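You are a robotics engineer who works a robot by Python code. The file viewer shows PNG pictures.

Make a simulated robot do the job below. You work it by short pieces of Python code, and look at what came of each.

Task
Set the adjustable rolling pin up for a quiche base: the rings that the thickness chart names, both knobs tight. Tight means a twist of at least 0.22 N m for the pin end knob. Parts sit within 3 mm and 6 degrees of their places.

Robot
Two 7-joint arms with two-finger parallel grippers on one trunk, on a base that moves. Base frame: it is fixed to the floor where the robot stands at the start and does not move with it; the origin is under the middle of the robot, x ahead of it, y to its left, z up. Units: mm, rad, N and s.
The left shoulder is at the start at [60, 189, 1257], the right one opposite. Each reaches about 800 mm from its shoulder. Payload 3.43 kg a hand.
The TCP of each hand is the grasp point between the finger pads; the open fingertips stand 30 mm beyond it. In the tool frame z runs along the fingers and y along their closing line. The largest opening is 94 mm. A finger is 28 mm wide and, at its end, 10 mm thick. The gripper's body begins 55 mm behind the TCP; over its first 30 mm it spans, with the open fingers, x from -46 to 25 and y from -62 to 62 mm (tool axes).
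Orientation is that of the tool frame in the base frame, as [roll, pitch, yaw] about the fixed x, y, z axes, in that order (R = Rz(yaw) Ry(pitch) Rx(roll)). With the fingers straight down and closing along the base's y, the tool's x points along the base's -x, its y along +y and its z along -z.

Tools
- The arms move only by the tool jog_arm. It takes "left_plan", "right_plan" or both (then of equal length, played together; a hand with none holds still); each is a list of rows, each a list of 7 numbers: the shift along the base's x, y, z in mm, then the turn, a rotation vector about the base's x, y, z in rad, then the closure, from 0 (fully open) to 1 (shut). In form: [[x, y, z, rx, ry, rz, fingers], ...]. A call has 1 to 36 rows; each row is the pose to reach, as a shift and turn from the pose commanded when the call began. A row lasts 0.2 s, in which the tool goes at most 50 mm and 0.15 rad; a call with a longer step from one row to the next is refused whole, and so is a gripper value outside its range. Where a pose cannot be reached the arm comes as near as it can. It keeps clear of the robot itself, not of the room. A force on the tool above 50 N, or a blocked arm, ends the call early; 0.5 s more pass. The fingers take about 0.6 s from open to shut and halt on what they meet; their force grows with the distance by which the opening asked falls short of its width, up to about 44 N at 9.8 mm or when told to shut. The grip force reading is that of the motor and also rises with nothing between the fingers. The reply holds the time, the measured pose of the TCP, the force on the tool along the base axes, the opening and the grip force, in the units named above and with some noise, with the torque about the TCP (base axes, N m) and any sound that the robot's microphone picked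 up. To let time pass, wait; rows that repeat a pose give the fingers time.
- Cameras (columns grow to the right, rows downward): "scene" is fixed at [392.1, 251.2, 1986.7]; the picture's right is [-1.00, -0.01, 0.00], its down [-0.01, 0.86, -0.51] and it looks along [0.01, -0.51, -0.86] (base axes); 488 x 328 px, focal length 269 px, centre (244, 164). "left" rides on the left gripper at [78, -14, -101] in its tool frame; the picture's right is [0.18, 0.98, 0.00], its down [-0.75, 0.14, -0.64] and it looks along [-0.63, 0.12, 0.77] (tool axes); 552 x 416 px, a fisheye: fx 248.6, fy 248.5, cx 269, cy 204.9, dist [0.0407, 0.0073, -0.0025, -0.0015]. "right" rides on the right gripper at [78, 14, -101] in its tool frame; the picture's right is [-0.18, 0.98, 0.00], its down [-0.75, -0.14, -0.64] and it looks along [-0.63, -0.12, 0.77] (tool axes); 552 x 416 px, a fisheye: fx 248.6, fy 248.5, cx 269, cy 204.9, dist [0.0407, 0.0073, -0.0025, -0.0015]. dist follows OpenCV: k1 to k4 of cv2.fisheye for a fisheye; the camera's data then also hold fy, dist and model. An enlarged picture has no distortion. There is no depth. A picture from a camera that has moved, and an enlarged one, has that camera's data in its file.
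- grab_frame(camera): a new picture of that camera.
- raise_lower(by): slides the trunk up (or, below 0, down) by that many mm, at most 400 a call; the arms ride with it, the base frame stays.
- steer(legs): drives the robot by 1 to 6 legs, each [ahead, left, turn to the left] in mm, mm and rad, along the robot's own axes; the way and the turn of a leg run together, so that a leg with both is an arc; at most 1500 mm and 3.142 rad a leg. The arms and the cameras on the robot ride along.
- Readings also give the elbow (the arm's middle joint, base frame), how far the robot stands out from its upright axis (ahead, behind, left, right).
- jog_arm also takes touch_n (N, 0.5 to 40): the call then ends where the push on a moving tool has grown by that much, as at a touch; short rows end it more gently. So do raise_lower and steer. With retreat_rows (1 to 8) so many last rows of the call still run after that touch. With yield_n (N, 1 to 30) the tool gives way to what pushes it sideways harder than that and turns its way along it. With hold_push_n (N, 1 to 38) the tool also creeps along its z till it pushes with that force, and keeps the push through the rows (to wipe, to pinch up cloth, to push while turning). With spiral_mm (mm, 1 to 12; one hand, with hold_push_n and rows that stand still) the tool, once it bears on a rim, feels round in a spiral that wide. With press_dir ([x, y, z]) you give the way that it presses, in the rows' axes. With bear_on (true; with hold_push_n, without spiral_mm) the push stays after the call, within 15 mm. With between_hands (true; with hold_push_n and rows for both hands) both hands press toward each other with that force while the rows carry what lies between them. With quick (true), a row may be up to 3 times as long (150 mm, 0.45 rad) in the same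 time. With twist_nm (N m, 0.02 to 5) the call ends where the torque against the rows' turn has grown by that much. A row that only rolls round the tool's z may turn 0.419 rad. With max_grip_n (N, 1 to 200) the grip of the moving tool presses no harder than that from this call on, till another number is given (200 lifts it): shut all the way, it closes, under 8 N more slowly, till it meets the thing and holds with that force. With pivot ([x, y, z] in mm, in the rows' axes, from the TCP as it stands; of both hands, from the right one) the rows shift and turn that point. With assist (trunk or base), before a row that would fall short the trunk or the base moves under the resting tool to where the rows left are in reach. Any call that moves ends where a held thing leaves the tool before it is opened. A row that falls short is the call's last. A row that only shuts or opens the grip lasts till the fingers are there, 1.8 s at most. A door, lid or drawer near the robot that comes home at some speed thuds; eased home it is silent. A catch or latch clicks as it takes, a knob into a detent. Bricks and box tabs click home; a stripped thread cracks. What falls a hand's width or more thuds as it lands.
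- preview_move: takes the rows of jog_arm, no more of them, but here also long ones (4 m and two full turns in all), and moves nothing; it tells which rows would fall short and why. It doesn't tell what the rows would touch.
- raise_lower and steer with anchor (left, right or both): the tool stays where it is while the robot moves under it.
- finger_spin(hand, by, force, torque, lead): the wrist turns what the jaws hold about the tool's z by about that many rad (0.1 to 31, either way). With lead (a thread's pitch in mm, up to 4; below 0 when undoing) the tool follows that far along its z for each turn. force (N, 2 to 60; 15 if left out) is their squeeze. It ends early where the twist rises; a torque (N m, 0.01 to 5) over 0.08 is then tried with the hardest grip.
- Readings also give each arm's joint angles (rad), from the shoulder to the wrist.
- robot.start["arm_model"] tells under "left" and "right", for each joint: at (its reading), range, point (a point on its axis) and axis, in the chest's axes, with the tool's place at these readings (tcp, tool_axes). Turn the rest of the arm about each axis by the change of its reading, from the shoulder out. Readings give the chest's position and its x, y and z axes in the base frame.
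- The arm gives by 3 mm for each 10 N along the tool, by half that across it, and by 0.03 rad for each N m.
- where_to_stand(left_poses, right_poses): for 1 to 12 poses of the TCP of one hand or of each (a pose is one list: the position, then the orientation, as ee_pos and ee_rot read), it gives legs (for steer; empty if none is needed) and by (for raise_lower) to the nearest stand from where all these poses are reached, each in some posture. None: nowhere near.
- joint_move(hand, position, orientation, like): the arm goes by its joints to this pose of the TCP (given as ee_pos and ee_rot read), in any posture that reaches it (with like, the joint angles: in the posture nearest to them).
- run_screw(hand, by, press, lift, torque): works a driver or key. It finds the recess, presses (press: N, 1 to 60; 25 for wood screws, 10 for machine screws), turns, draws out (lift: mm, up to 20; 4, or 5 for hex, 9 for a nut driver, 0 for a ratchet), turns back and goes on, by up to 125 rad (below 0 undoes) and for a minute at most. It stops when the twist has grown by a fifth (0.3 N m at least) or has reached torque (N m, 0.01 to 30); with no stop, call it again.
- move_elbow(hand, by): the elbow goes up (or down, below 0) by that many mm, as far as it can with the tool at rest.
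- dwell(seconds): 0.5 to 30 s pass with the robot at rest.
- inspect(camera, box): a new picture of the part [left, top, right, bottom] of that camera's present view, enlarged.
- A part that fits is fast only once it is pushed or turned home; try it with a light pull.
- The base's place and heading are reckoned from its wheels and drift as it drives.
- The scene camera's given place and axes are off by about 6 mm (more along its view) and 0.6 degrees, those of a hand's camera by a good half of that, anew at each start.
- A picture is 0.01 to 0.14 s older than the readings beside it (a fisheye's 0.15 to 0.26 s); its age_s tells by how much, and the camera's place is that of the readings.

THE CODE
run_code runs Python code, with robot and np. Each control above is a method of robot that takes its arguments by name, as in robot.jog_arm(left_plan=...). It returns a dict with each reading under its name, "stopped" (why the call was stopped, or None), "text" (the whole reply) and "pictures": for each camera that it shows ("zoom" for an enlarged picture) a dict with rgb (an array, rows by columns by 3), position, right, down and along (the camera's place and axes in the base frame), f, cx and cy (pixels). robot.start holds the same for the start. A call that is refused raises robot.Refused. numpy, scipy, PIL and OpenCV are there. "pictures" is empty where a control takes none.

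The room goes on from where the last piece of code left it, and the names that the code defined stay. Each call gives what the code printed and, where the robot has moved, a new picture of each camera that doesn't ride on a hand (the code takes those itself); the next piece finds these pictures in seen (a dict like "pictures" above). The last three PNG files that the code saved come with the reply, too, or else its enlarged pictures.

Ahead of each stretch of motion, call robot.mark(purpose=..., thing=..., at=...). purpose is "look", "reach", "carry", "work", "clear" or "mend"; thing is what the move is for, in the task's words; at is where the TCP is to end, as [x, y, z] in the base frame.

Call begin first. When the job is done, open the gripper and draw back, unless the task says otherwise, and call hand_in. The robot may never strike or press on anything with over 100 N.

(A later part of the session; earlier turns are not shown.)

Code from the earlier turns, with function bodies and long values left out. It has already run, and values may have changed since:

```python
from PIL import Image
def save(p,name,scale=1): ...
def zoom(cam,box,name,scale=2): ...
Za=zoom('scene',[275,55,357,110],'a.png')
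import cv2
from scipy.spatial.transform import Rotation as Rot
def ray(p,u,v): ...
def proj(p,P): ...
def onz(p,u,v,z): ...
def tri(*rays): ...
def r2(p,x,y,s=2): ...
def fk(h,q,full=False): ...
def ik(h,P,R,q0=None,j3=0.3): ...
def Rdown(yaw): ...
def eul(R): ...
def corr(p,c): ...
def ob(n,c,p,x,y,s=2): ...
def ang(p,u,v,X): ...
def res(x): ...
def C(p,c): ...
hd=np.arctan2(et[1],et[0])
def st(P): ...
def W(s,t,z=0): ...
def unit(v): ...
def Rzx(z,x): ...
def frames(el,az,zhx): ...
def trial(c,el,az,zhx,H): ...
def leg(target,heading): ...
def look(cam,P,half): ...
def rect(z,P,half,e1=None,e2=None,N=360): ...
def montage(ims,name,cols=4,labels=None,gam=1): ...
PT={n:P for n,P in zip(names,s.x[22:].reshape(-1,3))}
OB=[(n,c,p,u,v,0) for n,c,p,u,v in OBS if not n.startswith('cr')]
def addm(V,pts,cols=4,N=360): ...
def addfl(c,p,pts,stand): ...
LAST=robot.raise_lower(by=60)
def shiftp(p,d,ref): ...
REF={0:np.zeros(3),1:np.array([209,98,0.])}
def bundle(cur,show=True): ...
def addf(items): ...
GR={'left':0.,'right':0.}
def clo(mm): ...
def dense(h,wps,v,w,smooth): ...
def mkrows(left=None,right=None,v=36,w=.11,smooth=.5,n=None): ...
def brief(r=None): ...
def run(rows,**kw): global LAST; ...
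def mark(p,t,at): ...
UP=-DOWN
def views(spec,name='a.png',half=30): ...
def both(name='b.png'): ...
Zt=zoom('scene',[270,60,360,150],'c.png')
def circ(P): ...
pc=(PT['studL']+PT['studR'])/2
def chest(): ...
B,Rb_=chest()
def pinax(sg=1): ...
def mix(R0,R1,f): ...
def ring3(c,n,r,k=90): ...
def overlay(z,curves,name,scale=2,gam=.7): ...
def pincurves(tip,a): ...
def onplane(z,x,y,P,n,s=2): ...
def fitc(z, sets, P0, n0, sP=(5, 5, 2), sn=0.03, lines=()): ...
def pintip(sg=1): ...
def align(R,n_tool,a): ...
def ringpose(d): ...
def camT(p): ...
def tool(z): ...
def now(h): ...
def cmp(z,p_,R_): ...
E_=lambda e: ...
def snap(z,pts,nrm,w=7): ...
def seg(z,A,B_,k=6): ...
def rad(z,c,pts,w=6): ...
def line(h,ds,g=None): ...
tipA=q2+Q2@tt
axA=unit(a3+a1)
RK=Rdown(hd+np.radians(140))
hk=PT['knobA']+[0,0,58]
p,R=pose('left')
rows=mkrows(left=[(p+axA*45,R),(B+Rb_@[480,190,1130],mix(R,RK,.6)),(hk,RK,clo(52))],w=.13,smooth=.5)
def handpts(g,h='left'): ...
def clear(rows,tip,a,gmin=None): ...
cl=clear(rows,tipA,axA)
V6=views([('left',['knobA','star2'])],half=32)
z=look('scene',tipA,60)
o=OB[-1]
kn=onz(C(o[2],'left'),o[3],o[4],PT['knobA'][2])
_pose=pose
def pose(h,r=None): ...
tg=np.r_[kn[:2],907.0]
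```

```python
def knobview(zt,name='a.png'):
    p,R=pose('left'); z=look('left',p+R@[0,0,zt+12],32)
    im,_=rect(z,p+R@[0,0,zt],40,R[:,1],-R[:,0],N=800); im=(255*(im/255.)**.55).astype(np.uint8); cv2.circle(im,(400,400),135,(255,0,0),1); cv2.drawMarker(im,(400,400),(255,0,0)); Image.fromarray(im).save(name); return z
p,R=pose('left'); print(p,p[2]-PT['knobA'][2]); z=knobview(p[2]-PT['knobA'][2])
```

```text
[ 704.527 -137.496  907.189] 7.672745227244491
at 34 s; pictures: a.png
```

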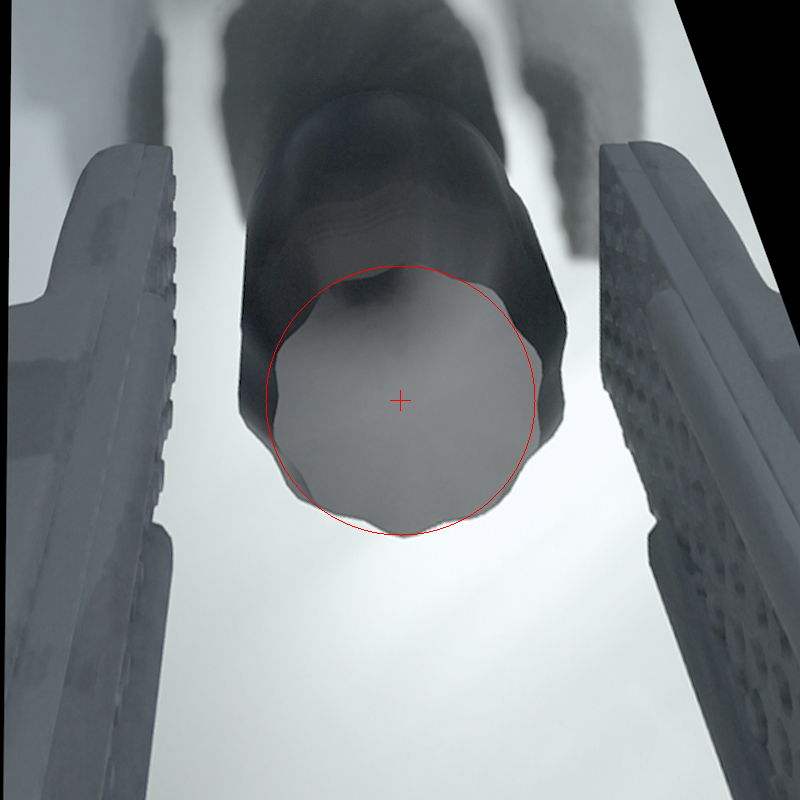

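```python
run({'left_plan':[[0,0,0,0,0,0,1.0]]})
assert 28<LAST['left_opening']<38
KB=37.5
RKw=Rzx(-axA,Rb_@[-1,0,0])@Rot.from_euler('z',-4.0).as_matrix()
p,R=pose('left')
rows=mkrows(left=[(p+[0,0,70],R),(B+Rb_@[470,185,1200],mix(R,RKw,.7)),(tipA+axA*(KB+50),RKw),(tipA+axA*(KB+10),RKw)],smooth=.45)
r=robot.preview_move(**rows); cl=clear(rows,tipA,axA); print(r['text'],cl)
def qpath(rows,h):
    p,R=pose(h); q=np.array(LAST[h+'_joint angles']); c=np.array(LAST['chest position']); A=np.array(LAST['chest axes'])
    for r in rows[h+'_plan'][::3]+rows[h+'_plan'][-1:]:
        q,e=ik(h,A@(p+r[:3]-c),A@Rot.from_rotvec(r[3:6]).as_matrix()@R,q,.4); print(q,round(e,1))
qpath(rows,'left')
if r['text'].startswith('every row') and min(cl)>10:
    mark('carry','pin end knob',tipA+axA*KB); run(rows)
```

```text
t 35.0 stopped: None {'left_mean force': [0.06, -0.1, 0.34], 'right_mean force': [0.1, -0.11, -3.7], "left joints allow a turn about the tool's z of": [5.411, -0.524]}
  left [704.4, -138.1, 906.6] [3.138, 0.004, -1.517] F [-0.2, 0.3, 0.4] T [-0.01, -0.01, 0.02] open 32.7 43.5 q [0.021, 1.435, -0.161, 1.497, 0.002, 0.372, 2.419]
  right [494.0, -305.3, 1090.2] [2.829, -0.65, 1.285] F [0.0, 0.0, -4.1] T [-0.04, 0.02, -0.02] open 48.3 44.3 q [0.031, 0.648, 0.637, 1.299, 0.974, 0.904, 0.349]
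every row is in reach [177, 161, 141, 129, 121, 113, 108, 105, 98, 94, 95, 100, 108, 99, 94, 84, 69, 59, 55, 56, 48, 29, 17]
[0.022 1.14  0.4   1.17  0.003 0.435 2.417] 0.0
[0.045 0.921 0.4   1.32  0.114 0.527 2.389] 0.0
[0.117 0.786 0.4   1.395 0.373 0.663 2.381] 0.0
[0.19  0.655 0.4   1.48  0.576 0.786 2.443] 0.0
[0.261 0.523 0.4   1.581 0.758 0.887 2.543] 0.0
[0.313 0.374 0.4   1.74  0.956 0.937 2.645] 0.0
[0.284 0.188 0.4   2.086 1.311 0.882 2.602] 0.0
[0.15  0.149 0.4   2.272 1.699 0.845 2.49 ] 0.0
[0.116 0.18  0.4   2.262 1.751 0.839 2.46 ] 0.0
t 40.1 stopped: None {"left joints allow a turn about the tool's z of": [5.76, -0.524]}
  left [542.0, -144.5, 1217.6] [2.294, 0.408, 0.052] F [0.5, -0.2, 0.0] T [0.0, 0.02, 0.04] open 32.7 43.5 q [0.106, 0.4, -0.009, 2.489, 1.792, 0.834, 2.412]
  right [493.9, -305.3, 1090.3] [2.829, -0.65, 1.285] F [-0.2, 0.4, -3.9] T [0.02, -0.01, 0.04] open 48.3 44.3 q [0.031, 0.644, 0.634, 1.3, 0.97, 0.908, 0.354]
at 40 s; pictures: scene
```

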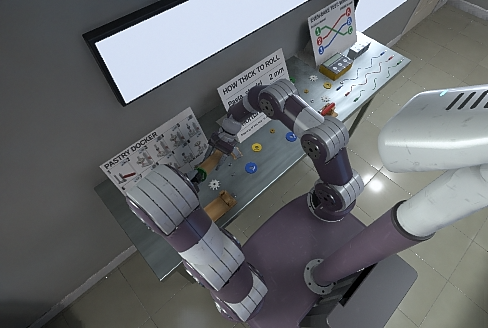

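```python
q,Q=pose('left'); zk=look('left',q+Q@[8,0,45],52)
overlay(zk,[ring3(tipA-axA*11.2,axA,26),ring3(q+Q@[0,0,7.7],Q[:,2],13.5,30)],'a.png',gam=.6); _=both()
```

```text
at 40 s; pictures: a.png, b.png
```

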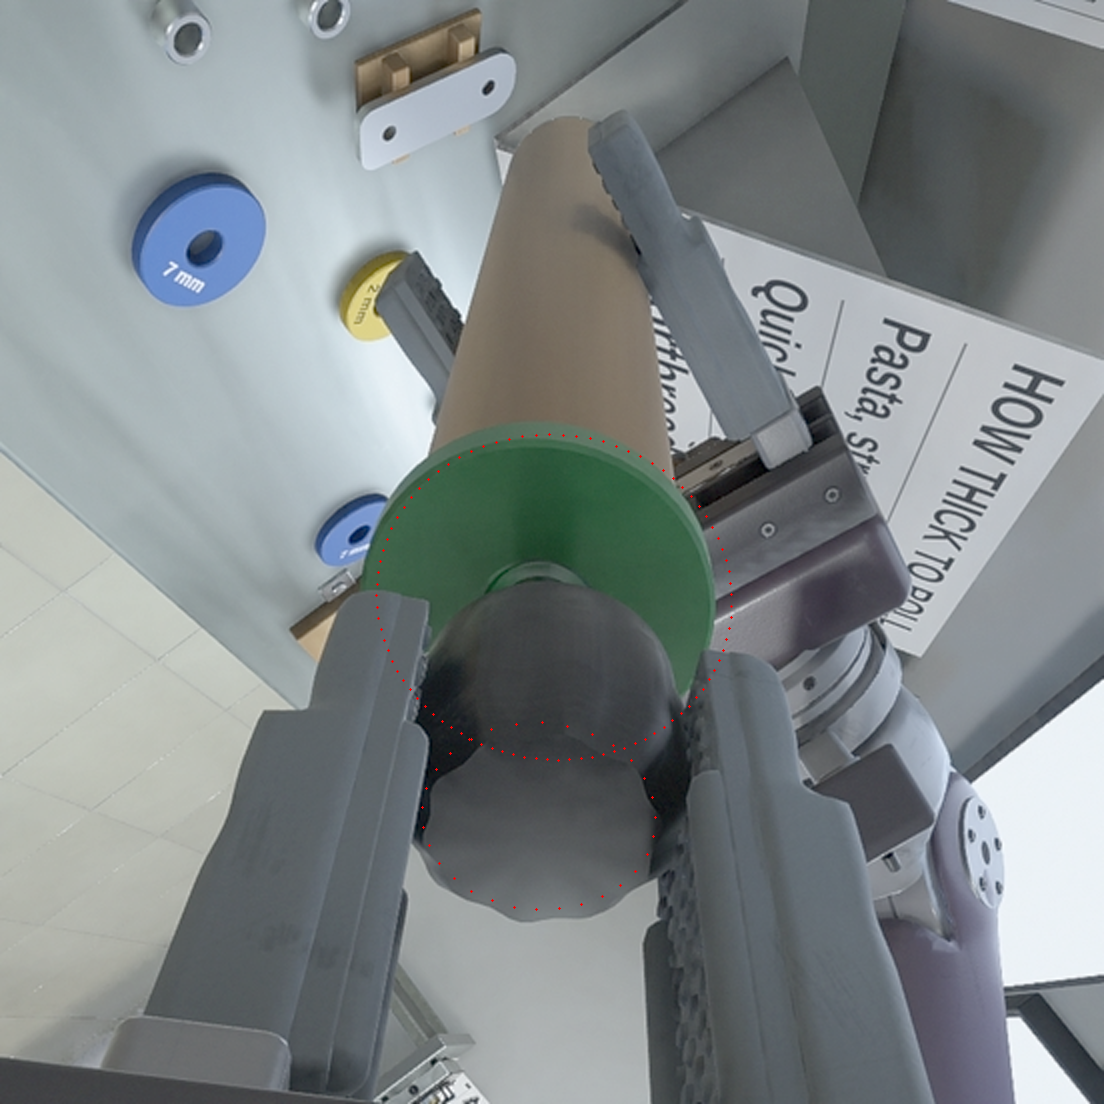

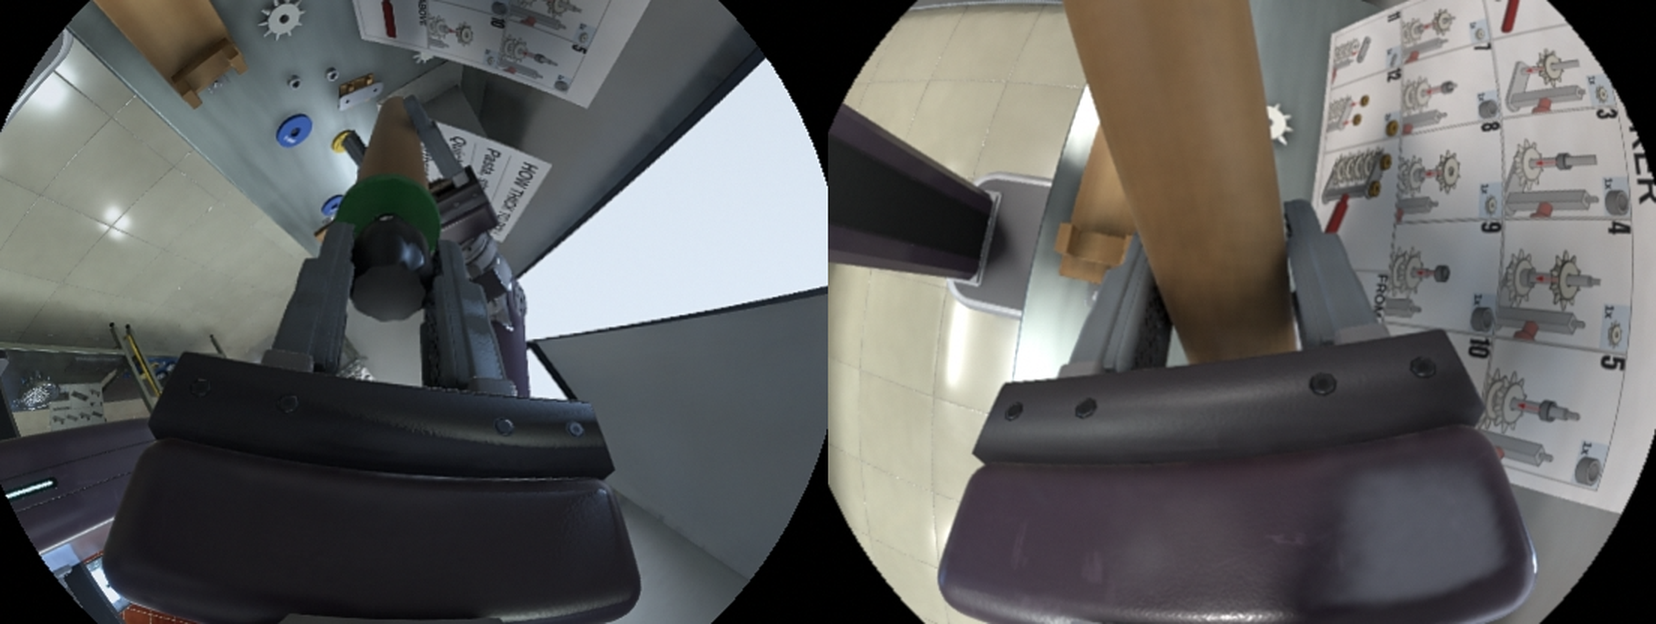

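```python
t5,a5=fitc(zk,[(-18.3,26,rad(zk,np.array([540,600.]),[(540,421),(470,434),(610,434),(410,475),(665,471)])),(-11.7,26,[(545,438)]+rad(zk,np.array([540,600.]),[(363,585),(716,612)])),(-11,9.2,[(538,561)])],tipA,axA,sP=(5,5,2),lines=[(22,seg(zk,(510,170),(468,310))+seg(zk,(452,375),(432,445),3)+seg(zk,(654,330),(672,460),4))],sn=.02)
print('tip',Q.T@(t5-q),Q.T@a5, Q.T@(tipA-q))
z=knobview(7.1,'a.png')
```

```text
res [ 0.1 -0.4  0.4 -0.5  0.7  1.6  0.4 -2.1 -1.7  0.6  0.5 -0.  -0.3 -0.5
 -0.7 -0.8  1.9 -1.6  0.2 -1.1  1.8  0.4]
tip [-0.391 -2.155 46.645] [-0.021 -0.004 -1.   ] [ 1.149  0.255 46.336]
at 40 s; pictures: a.png
```

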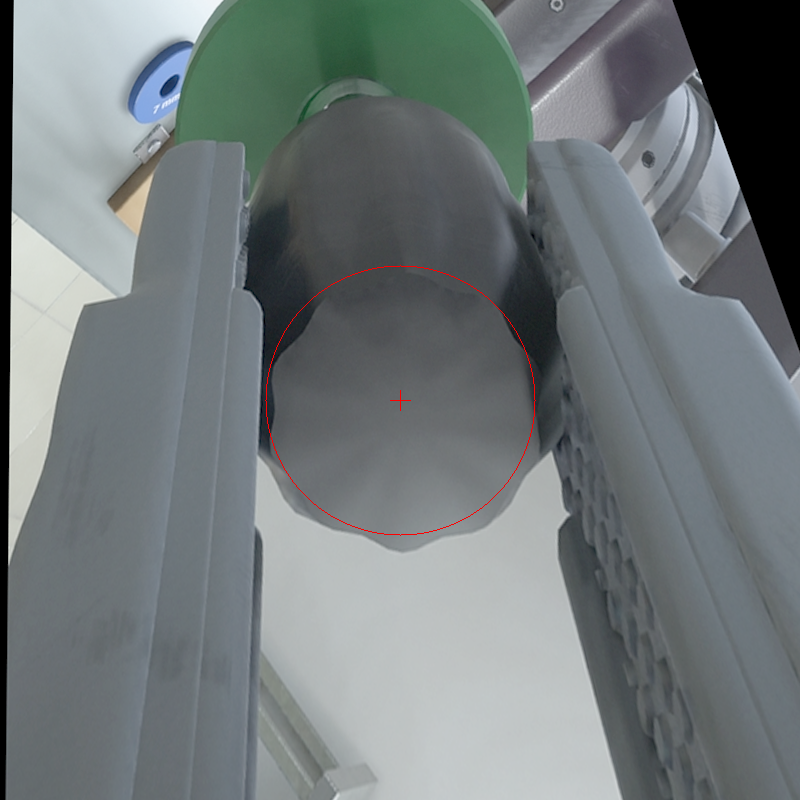

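```python
kb=np.array([-1,.4,37.]); Rt=align(Q,np.array([0,0,1.]),a5); rv=Rot.from_matrix(Rt@Q.T).as_rotvec()
def kp(d): return t5+a5*d-Rt@kb
rows={'left_plan':[[float(x) for x in np.r_[kp(d)-q,rv,1]] for d in (7,4,2,0,-1.5,-3,-4.5,-6)]}
mark('carry','pin end knob',kp(-2)); run(rows,touch_n=4)
```

```text
t 42.2 stopped: stopped in row 8 (left hand): the force on the tool changed by as much as was asked; the commanded pose now lies on the row's line, as far along as the tool got {"left joints allow a turn about the tool's z of": [5.76, -0.524], 'stopped in row 8 (left hand)': "the force on the tool changed by as much as was asked; the commanded pose now lies on the row's line, as far along as the tool got"}
  left [539.1, -151.2, 1208.3] [2.292, 0.399, 0.069] F [0.3, -0.2, 1.0] T [0.03, -0.02, -0.01] open 32.7 43.9 q [0.07, 0.417, 0.01, 2.477, 1.874, 0.826, 2.367]
  right [493.5, -304.8, 1089.7] [2.826, -0.647, 1.289] F [-0.2, -1.0, -5.2] T [-0.14, 0.06, 0.01] open 48.3 44.3 q [0.031, 0.641, 0.63, 1.302, 0.967, 0.909, 0.358]
at 42 s; pictures: scene
```

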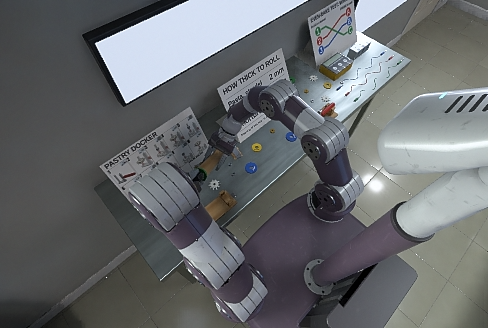

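```python
def arc(z,c,n,r,q,Q,angs):
    u=unit(Q[:,0]-n*(n@Q[:,0])); v=np.cross(u,n); t=np.radians(angs)
    return [tuple(x) for x in proj(C(z,'left'),c+r*(np.outer(np.cos(t),u)+np.outer(np.sin(t),v)))*2]
def sidepts(z,t,a,ds):
    o=C(z,'left')['position']; w=(o-t)-a*((o-t)@a); D=np.linalg.norm(w); u=w/D; v=np.cross(a,u); cs=22/D; out=[]
    for s_ in (-1,1):
        P=proj(C(z,'left'),[t-a*d+22*(cs*u+s_*np.sqrt(1-cs*cs)*v) for d in ds])*2; dd=P[-1]-P[0]
        out.append((P,[[-dd[1],dd[0]]]*len(P)))
    return out
def autopin(t,a,name='a.png',w=12,ds=(45,55,65,75,90,105)):
    q,Q=pose('left'); z=look('left',q+Q@[8,0,42],42)
    for it in range(2):
        L=sum([snap(z,P,N,w if it==0 else 4) for P,N in sidepts(z,t,a,ds)],[])
        cc=proj(C(z,'left'),t-a*18.3)[0]*2
        A=rad(z,cc,arc(z,t-a*18.3,a,26,q,Q,[-55,-40,-25,-10,10,25,40,55]),w if it==0 else 4)
        t,a=fitc(z,[(-18.3,26,A)],t,a,sP=(5,5,2),lines=[(22,L)],sn=.01)
    overlay(z,[ring3(t-a*18.3,a,26),ring3(t-a*11.7,a,26,40),ring3(t-a*100,a,22,30)],name,gam=.6)
    print('tip in tool',Q.T@(t-q),Q.T@a); return t,a,z
t6,a6,z=autopin(t5,a5)
```

```text
res [-0.5 -0.4 -0.2  0.2  0.3  0.5  0.9 -3.2  4.1  0.6  0.3 -0.2 -0.8 -1.2
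  2.7 -1.8 -1.8  4.5 -1.2 -1.4]
res [ 0.  -0.1 -0.2 -0.  -0.1  0.   0.3  0.5 -1.7  0.7  0.4 -0.  -0.4 -0.2
  2.4 -0.9 -0.9 -0.4 -0.2 -0.1]
tip in tool [-1.183 -0.033 32.746] [ 0.007  0.    -1.   ]
at 42 s; pictures: a.png
```

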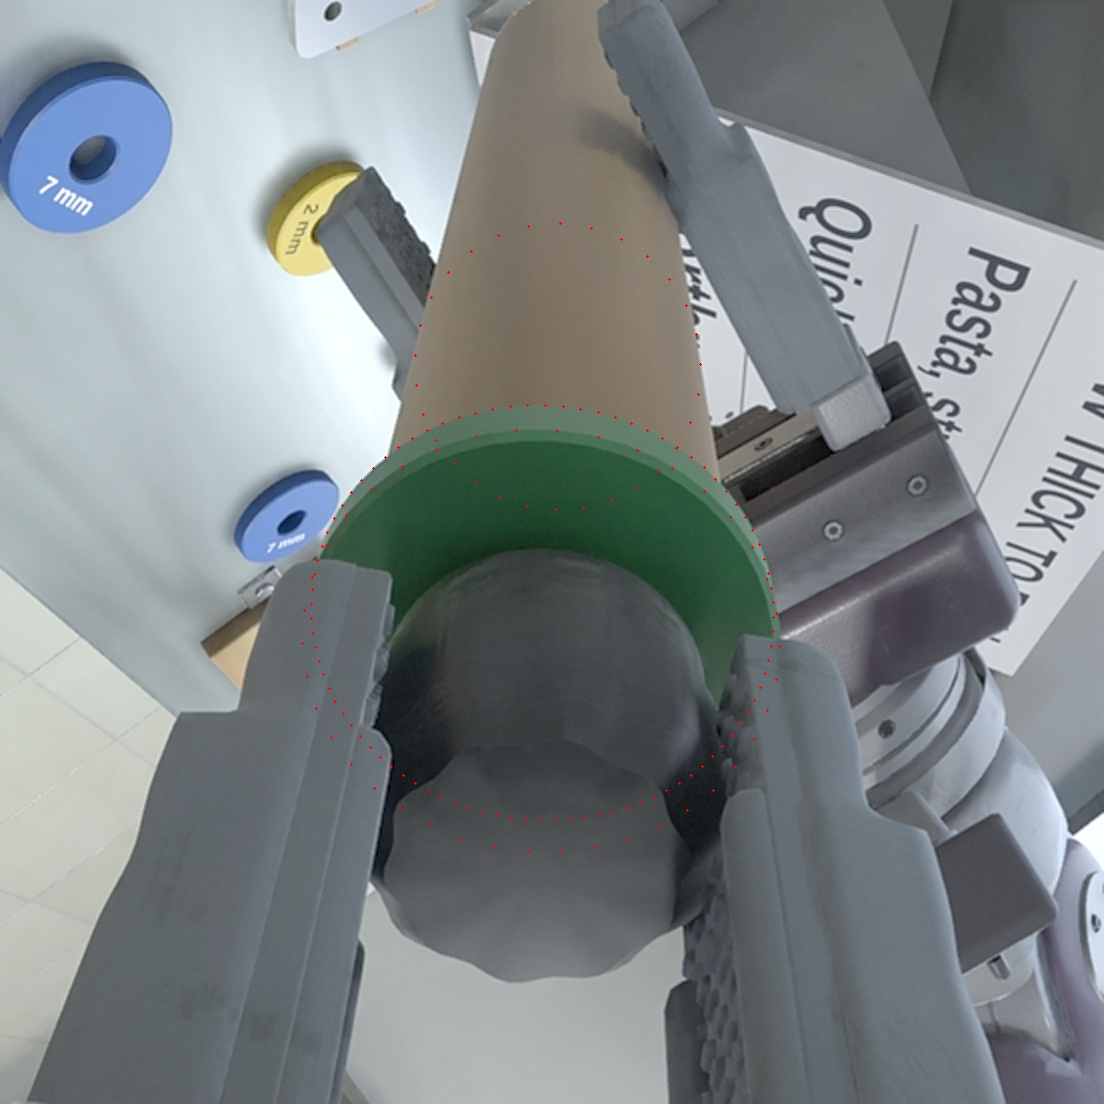

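```python
def roll(total,step=.3,g=None):
    q,Q=pose('left'); n=int(np.ceil(abs(total)/step))+1; sp=np.ones(n); sp[0]=sp[-1]=.5; u=np.cumsum(sp)/sp.sum()
    return {'left_plan':[[0,0,0]+[float(x) for x in Q[:,2]*total*f]+[GR['left'] if g is None else g] for f in u]}
q0,Q0=pose('left'); r0,_=pose('right')
rows=roll(5.1); print(robot.preview_move(**rows)['text'])
mark('work','pin end knob',q0+Q0[:,2]*6.5)
run(rows,hold_push_n=6,twist_nm=.15)
```

```text
every row is in reach
t 46.3 stopped: None {"left joints allow a turn about the tool's z of": [0.698, -5.585]}
  left [539.8, -153.1, 1207.7] [-2.975, 0.907, 1.507] F [-0.6, 2.6, 2.4] T [-0.14, 0.3, -0.27] open 32.4 43.7 q [0.068, -0.07, 0.803, 1.991, 1.693, 0.792, -2.485]
  right [495.8, -305.7, 1088.1] [2.828, -0.651, 1.285] F [0.6, -4.6, -7.6] T [0.0, -0.02, 0.02] open 48.3 43.8 q [0.033, 0.646, 0.63, 1.297, 0.969, 0.913, 0.36]
at 46 s; pictures: scene
```

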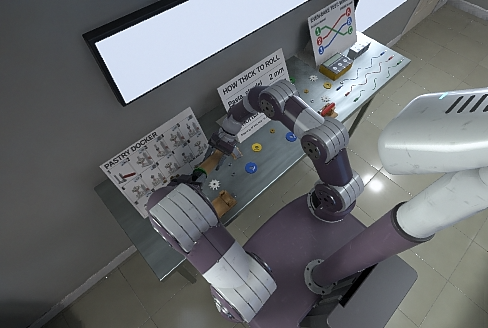

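```python
q,Q=pose('left'); print('left moved',Q0.T@(q-q0),'right moved',Q0.T@(pose('right')[0]-r0))
t7,a7,z=autopin(q+Q@[-1,0,31.8],-Q[:,2])
```

```text
left moved [-1.104  1.394  1.088] right moved [-0.449  0.296  0.614]
res [-1.6 -1.  -0.1  0.6  1.9  2.7 -4.6 -0.3 -0.4  0.8  0.7  0.5  0.2  0.
  1.7 -0.3 -0.6 -0.8  2.3 -0.4]
res [-0.9 -0.8 -0.3 -0.   0.9  1.   0.3 -1.3 -1.3  0.4  0.3  0.3  0.1 -0.1
  2.3  0.4 -0.1 -0.4 -0.3 -0.3]
tip in tool [-1.258  0.302 32.501] [-0.01   0.006 -1.   ]
at 46 s; pictures: a.png
```

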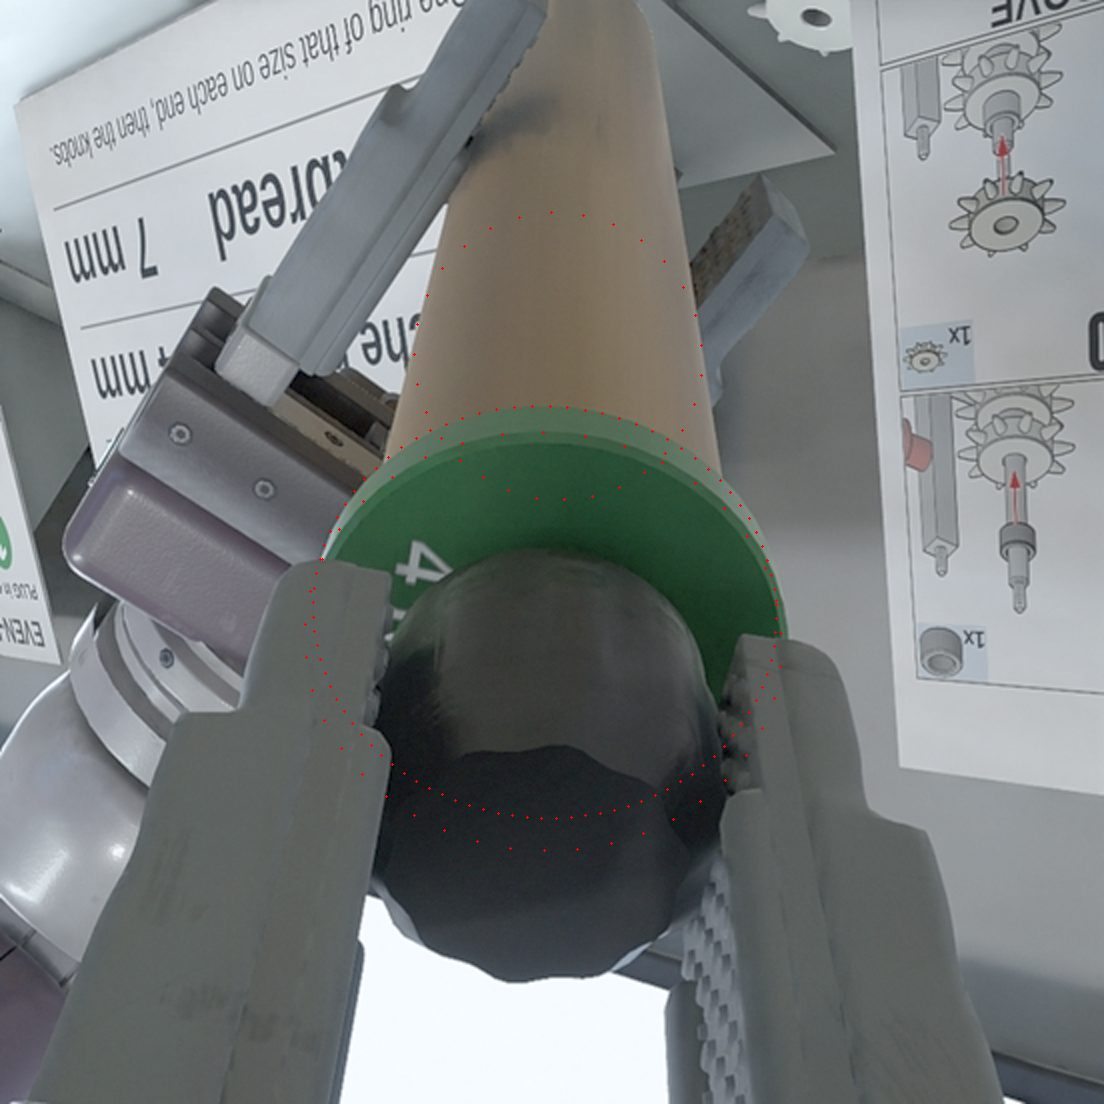

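```python
LAST=robot.finger_spin(hand='left',by=31,force=15,torque=.33,lead=1.5); print(LAST['text'])
_=both()
```

```text
clock: 105.1
left_ee_pos: [535.0, -157.2, 1206.1]
left_ee_rot: [-2.445, -0.642, -2.779]
left_force: [-0.3, -0.6, -0.3]
left_mean force: [0.47, -0.1, 0.2]
left_torque: [0.0, 0.02, 0.02]
left_opening: 50.5
left_grip_force: 0.1
left_joint angles: [0.04, 0.037, 0.646, 2.1, 1.789, 0.778, -0.26]
left_elbow: [484.4, 92.9, 1572.2]
right_ee_pos: [494.8, -305.1, 1089.4]
right_ee_rot: [2.83, -0.648, 1.286]
right_force: [0.5, -0.7, -4.0]
right_mean force: [-0.06, -0.23, -4.15]
right_torque: [-0.11, 0.0, 0.0]
right_opening: 48.3
right_grip_force: 43.9
right_joint angles: [0.031, 0.641, 0.63, 1.302, 0.967, 0.909, 0.36]
right_elbow: [282.7, -266.6, 1453.2]
trunk travel left (down, up): [-886.0, 104.0]
robot x, y, heading: [209.0, 98.0, -0.816]
stands out: [548.0, 245.0, 257.0, 264.0]
chest position: [213.7, 95.2, 1313.2]
chest axes: [[0.6837, -0.7298, -0.0019], [0.7298, 0.6837, 0.0001], [0.0013, -0.0015, 1.0]]
fingers rolled: 20.42
strokes: 9
stopped: the twist at the wrist rose to the torque asked for
at 105 s; pictures: scene, b.png
```

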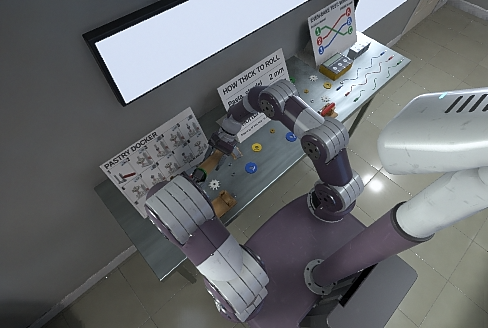

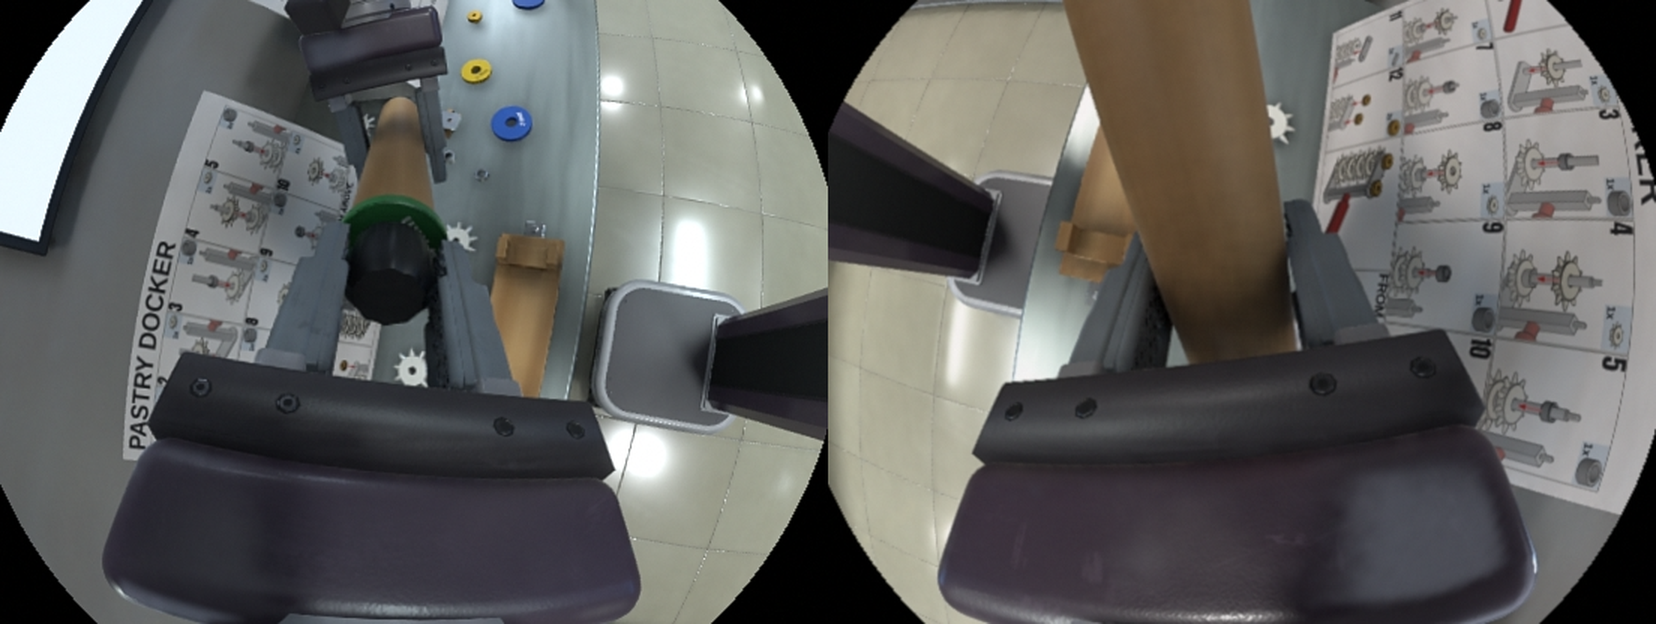

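```python
q,Q=pose('left')
t7,a7,z=autopin(q+Q@[-1,0,26.5],-Q[:,2],w=16)
z=knobview(7.1,'b.png')
```

```text
res [ 3.8 -3.6 -2.1 -0.9  0.5  1.2  1.4  0.8 -0.1 -0.1 -0.2 -0.2 -0.1 -0.3
  4.2  5.1 -2.5 -2.2 -1.4 -0.9]
res [ 1.8 -0.6 -1.1 -0.5  0.4  0.8  0.6 -0.4 -0.4 -0.3 -0.3 -0.2 -0.   0.1
 -0.2 -0.3 -0.3 -0.4 -0.2  0.3]
tip in tool [ 1.068 -0.211 18.339] [ 0.01  -0.008 -1.   ]
at 105 s; pictures: a.png, b.png
```

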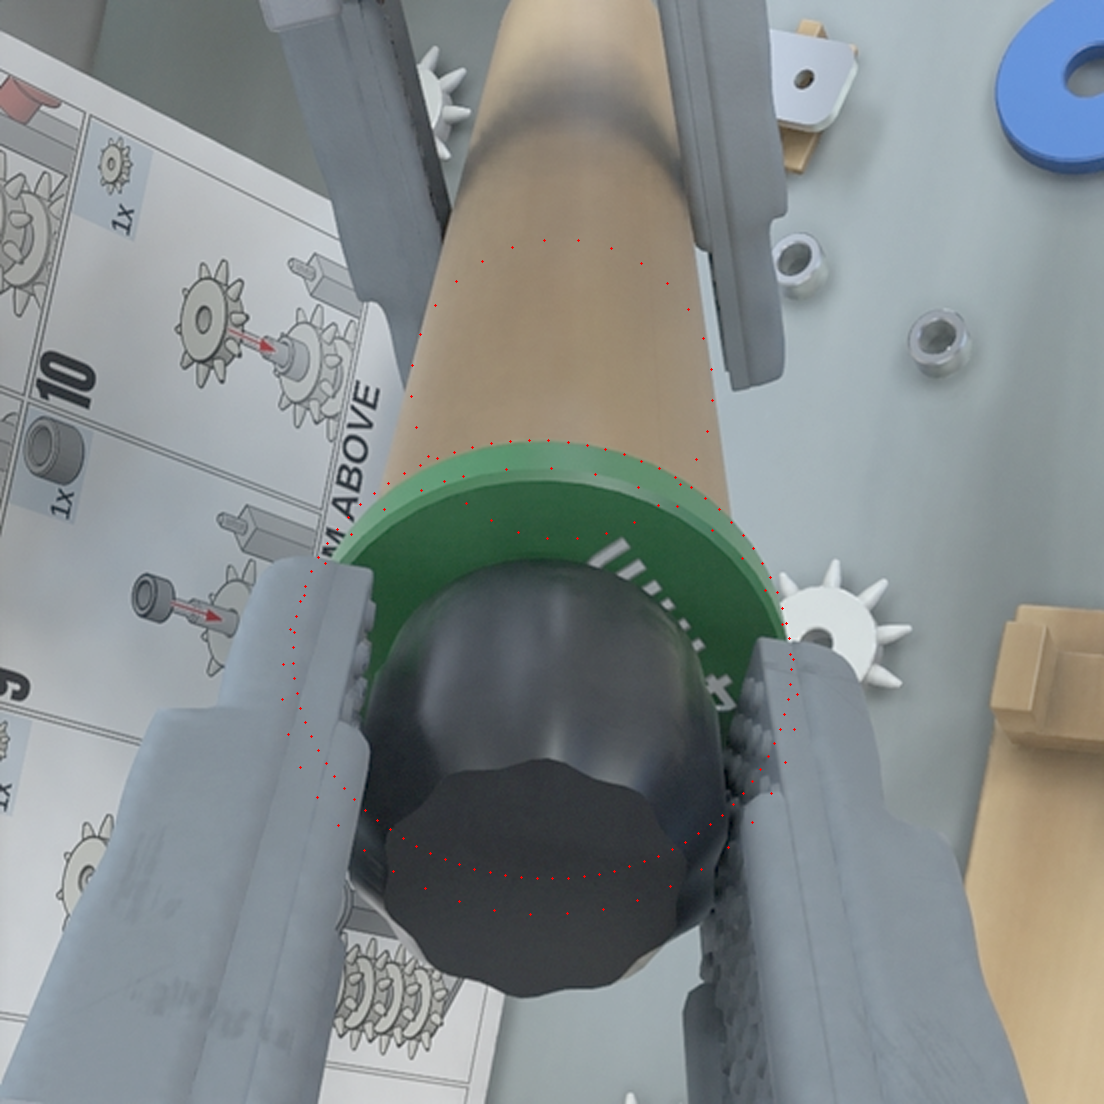

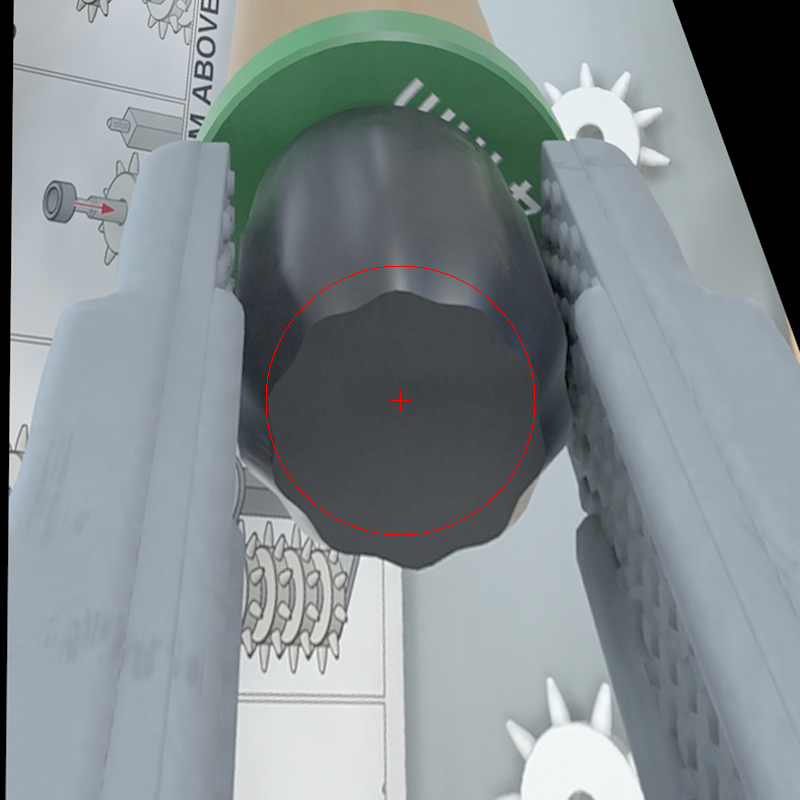

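```python
zt=C(Zt,'scene')
b=onz(zt,495/2,455/2,890); o,d=ray(zt,531/2,356/2); print('post',st(b),st(tri((o,d),(b,UP))[0]))
PT['ringB']=onz(C(Za,'scene'),190/2,296/2,877.5); PT['knobB']=onz(zt,407/2,346/2,899.5)
PT['star3']=onz(C(Za,'scene'),457/2,271/2,879.5); PT['nut']=onz(C(Za,'scene'),374/2,427/2,880); PT['yel2']=onz(C(Za,'scene'),628/2,361/2,877.5); PT['star4']=onz(zt,566/2,279/2,879.5)
for n in ('ringB','knobB','star3','nut','yel2','star4'): print(n,st(PT[n]))
print('leg',st(onz(zt,722/2,578/2,0)),'fixture',[st(onz(zt,x/2,y/2,880)) for x,y in [(360,498),(658,395)]],'chart',st(onz(zt,343/2,299/2,870)))
S2=W(1205,-240); h2=hd-.44; R2=Rot.from_euler('z',h2).as_matrix()
for n in ('ringB','knobB'):
    P=R2.T@(PT[n]-S2); print(n,P,*ik('left',np.r_[P[:2],900-1317],Rdown(0)))
pr,Rr=pose('right'); p,R=pose('left'); aA=Rr[:,0]
park=B+Rb_@[430,260,1120]; Rp=Rdown(hd)
lw=[(p+aA*55,R,clo(56)),(B+Rb_@[420,190,1230],mix(R,Rp,.45)),(park,Rp,clo(68))]
n=20; rows=mkrows(left=lw,n=n) if GR.update(left=clo(52)) is None else None
k=14; sp=np.minimum(1,np.minimum(np.arange(k)+1,k-np.arange(k))/3.); u=np.cumsum(sp)/sp.sum()
qh,e=ik('right',np.array(LAST['chest axes'])@(pr-np.array(LAST['chest position'])),np.array(LAST['chest axes'])@Rot.from_rotvec(-Rr[:,2]).as_matrix()@Rr,LAST['right_joint angles'],.63); print(qh)
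rows['right_plan']=[[0,0,0,0,0,0,1]]*(n-k)+[[0,0,0]+[float(x) for x in -Rr[:,2]*np.pi*f]+[1] for f in u]
print(np.array(rows['left_plan'])); print(robot.preview_move(**rows)['text'])
for l_,r_ in zip(rows['left_plan'],rows['right_plan']):
    a_=Rot.from_rotvec(r_[3:6]).apply(aA); print(clear({'left_plan':[l_]},pr+a_*187,a_),end='')
```

```text
post [1034.233   79.975  890.   ] [1034.101   80.278  993.701]
ringB [1188.992  390.883  877.5  ]
knobB [1059.494  186.79   899.5  ]
star3 [1299.268  311.06   879.5  ]
nut [1184.532  268.771  880.   ]
yel2 [1313.946  214.547  877.5  ]
star4 [1220.392  157.311  879.5  ]
leg [1822.945   80.946    0.   ] fixture [array([940.079, 124.317, 880.   ]), array([1176.773,   37.438,  880.   ])] chart [1085.263  265.528  870.   ]
ringB [563.974 283.201 877.5  ] [ 0.185  1.419  0.3    0.697  0.     0.727 -0.185] 1.667036075670057e-13
knobB [324.163 313.433 899.5  ] [ 0.439  1.117  0.3    1.894  0.002 -0.168 -0.441] 2.0848053373416541e-13
[ 0.033  0.646  0.63   1.296  0.967  0.912 -0.639]
[[  2.453   8.368   6.616   0.     -0.     -0.      0.438]
 [  7.473  24.592  19.306   0.001  -0.001  -0.002   0.421]
 [ 16.583  41.847  30.851   0.014  -0.021  -0.034   0.404]
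 [ 28.018  48.688  31.377   0.046  -0.066  -0.107   0.404]
 [ 39.854  53.73   30.001   0.08   -0.116  -0.188   0.404]
 [ 51.697  58.745  28.595   0.114  -0.166  -0.268   0.404]
 [ 63.54   63.76   27.19    0.148  -0.216  -0.349   0.404]
 [ 75.382  68.775  25.785   0.182  -0.265  -0.429   0.404]
 [ 87.189  73.787  24.307   0.216  -0.315  -0.51    0.404]
 [ 97.935  78.703  20.702   0.25   -0.365  -0.591   0.404]
 [105.563  83.339  10.838   0.285  -0.415  -0.671   0.39 ]
 [112.045  87.871  -1.322   0.319  -0.464  -0.752   0.376]
 [118.485  92.4   -13.569   0.353  -0.514  -0.832   0.362]
 [124.925  96.929 -25.816   0.387  -0.564  -0.913   0.348]
 [131.365 101.458 -38.063   0.421  -0.614  -0.993   0.333]
 [137.804 105.986 -50.31    0.455  -0.663  -1.074   0.319]
 [144.244 110.515 -62.557   0.49   -0.713  -1.154   0.305]
 [150.684 115.044 -74.804   0.524  -0.763  -1.235   0.291]
 [154.977 118.063 -82.969   0.547  -0.796  -1.289   0.281]
 [157.123 119.572 -87.051   0.558  -0.813  -1.316   0.277]]
every row is in reach
[0][10][32][38][42][47][57][87][140][188][216][228][226][206][168][128][106][104][111][117]
at 105 s; pictures: scene
```

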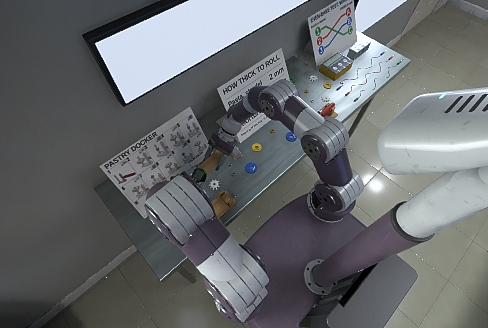

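```python
mark('clear','pin end knob',park)
run(rows)
S2=W(1430,-241); h2=hd-.35; R2=Rot.from_euler('z',h2).as_matrix()
for n in ('ringB','knobB'):
    P=R2.T@(PT[n]-S2); print(n,P,*ik('left',np.r_[P[:2],900-1317],Rdown(0)))
M=W(960,-330); l1=leg(M,hd)
keep=LAST; LAST={'robot x, y, heading':[M[0],M[1],hd]}; l2=leg(S2,h2); LAST=keep; print(l1,l2)
x=M.copy(); h=hd
for i in range(20):
    x=x+Rot.from_euler('z',h+l2[2]/40).apply([l2[0]/20,l2[1]/20,0]); h+=l2[2]/20
    if i%4==3: print(st(x),st(x+Rot.from_euler('z',h).apply([566,-196,977])),st(x+Rot.from_euler('z',h).apply([430,260,1090])))
pr,Rr=pose('right'); z=look('scene',pr+Rr[:,0]*160,50); save(z,'a.png',2); _=both()
```

```text
t 109.7 stopped: None {"left joints allow a turn about the tool's z of": [2.793, -3.142], "right joints allow a turn about the tool's z of": [5.76, -0.175]}
  left [691.9, -37.6, 1119.6] [3.141, -0.007, 2.326] F [0.0, 0.1, 0.2] T [0.03, 0.02, -0.02] open 68.6 0.0 q [0.19, 0.415, 0.433, 1.759, 0.0, 0.539, -0.185]
  right [494.9, -304.8, 1089.5] [-2.829, 0.655, -1.855] F [0.2, 0.1, -5.1] T [0.02, -0.03, 0.02] open 48.3 43.4 q [0.033, 0.527, 0.902, 1.07, 0.927, 0.958, -2.709]
ringB [510.933 443.068 877.5  ] [ 0.512  1.441  0.3    0.643 -0.001  0.759 -0.512] 2.137800942306022e-13
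knobB [274.809 494.731 899.5  ] [ 0.956  1.145  0.3    1.571 -0.007  0.127 -0.949] 2.0313986221011637e-12
[-2.653021443581771, -599.896476215401, -0.0020623275456942425] [170.3395979672375, -449.61725892810824, -0.34999999999999987]
[1051.043 -299.106    0.   ] [1286.151  251.8    977.   ] [ 821.755  148.027 1090.   ]
[1144.024 -274.655    0.   ] [1417.088  258.457  977.   ] [ 946.571  187.42  1090.   ]
[1238.487 -256.767    0.   ] [1548.17   255.941  977.   ] [1073.837  217.986 1090.   ]
[1333.971 -245.53     0.   ] [1678.755  244.262  977.   ] [1202.929  239.576 1090.   ]
[1430.006 -240.999    0.   ] [1808.203  223.478  977.   ] [1333.215  252.085 1090.   ]
at 110 s; pictures: scene, a.png, b.png
```

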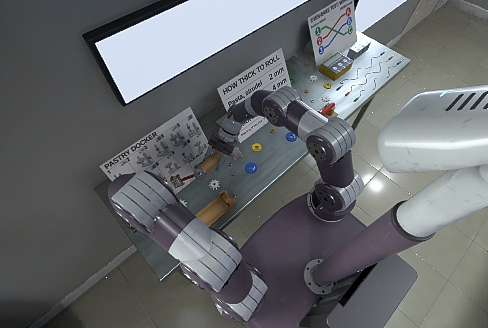

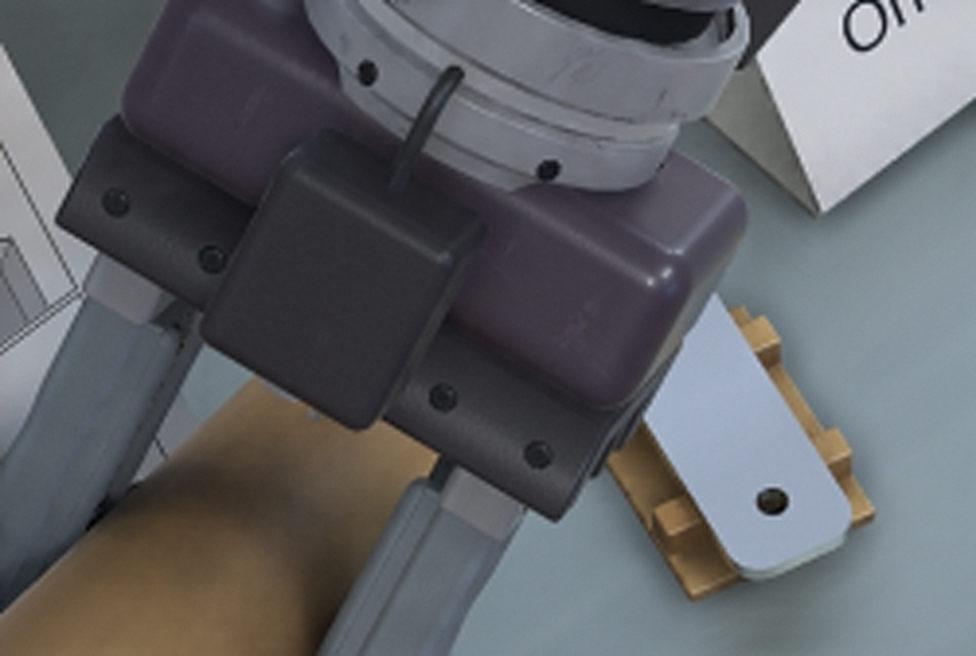

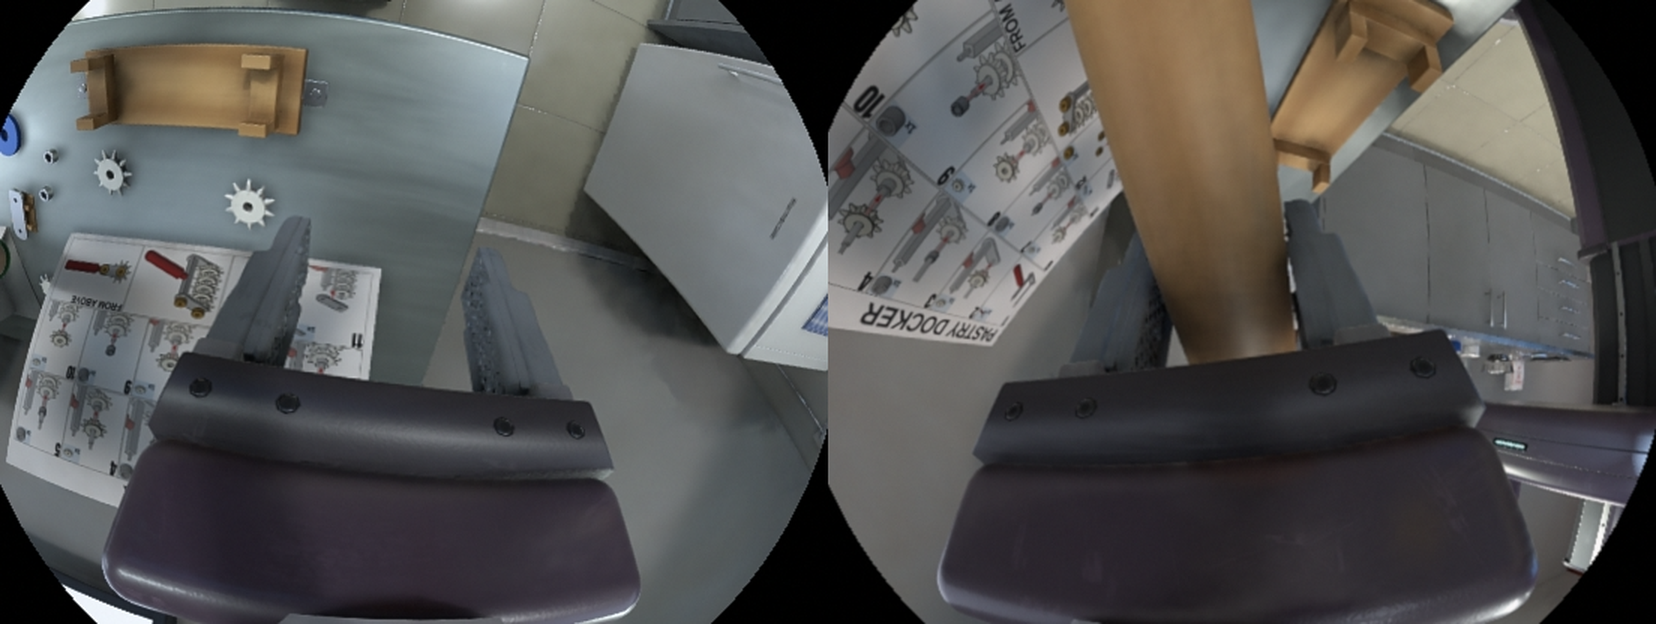

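```python
CR1=[look('left',pc,130)]
mark('reach','4 mm ring',S2+R2@[430,260,1120])
LAST=robot.steer(legs=[l1,l2]); brief(); print(LAST['robot x, y, heading'],S2,h2)
STAND=2; REF[2]=S2.copy()
```

```text
t 116.1 stopped: None {}
  left [-86.8, -993.3, 1119.3] [-3.141, -0.007, 1.99] F [-0.9, -0.1, -0.6] T [0.01, 0.03, 0.0] open 68.6 0.0 q [0.19, 0.415, 0.433, 1.759, 0.0, 0.539, -0.185]
  right [-362.4, -1180.6, 1088.7] [-2.827, 0.652, -2.187] F [0.0, 1.0, -4.5] T [0.05, -0.07, -0.03] open 48.3 44.4 q [0.033, 0.529, 0.899, 1.068, 0.92, 0.96, -2.71]
[-496.6, -705.4, -1.155] [-512.383 -696.891    0.   ] -1.168062327545694
at 116 s; pictures: scene, 260_zoom.png
```

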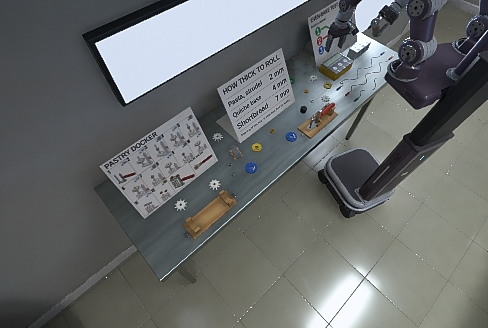

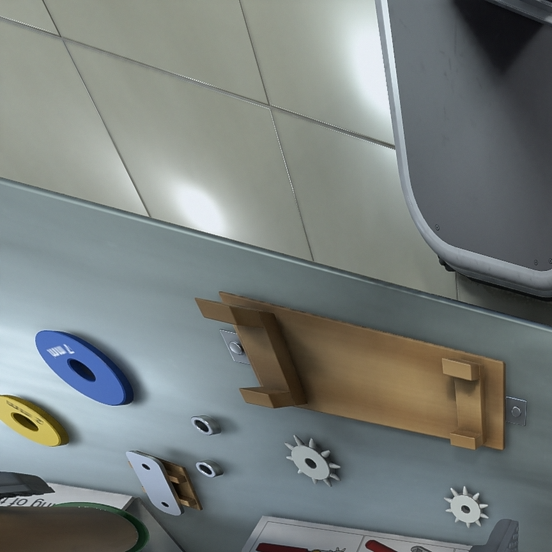

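```python
V7=views([('left',['ringB','knobB','star3','nut','yel2','star4'])],half=45); _=both()
```

```text
at 116 s; pictures: a.png, b.png
```

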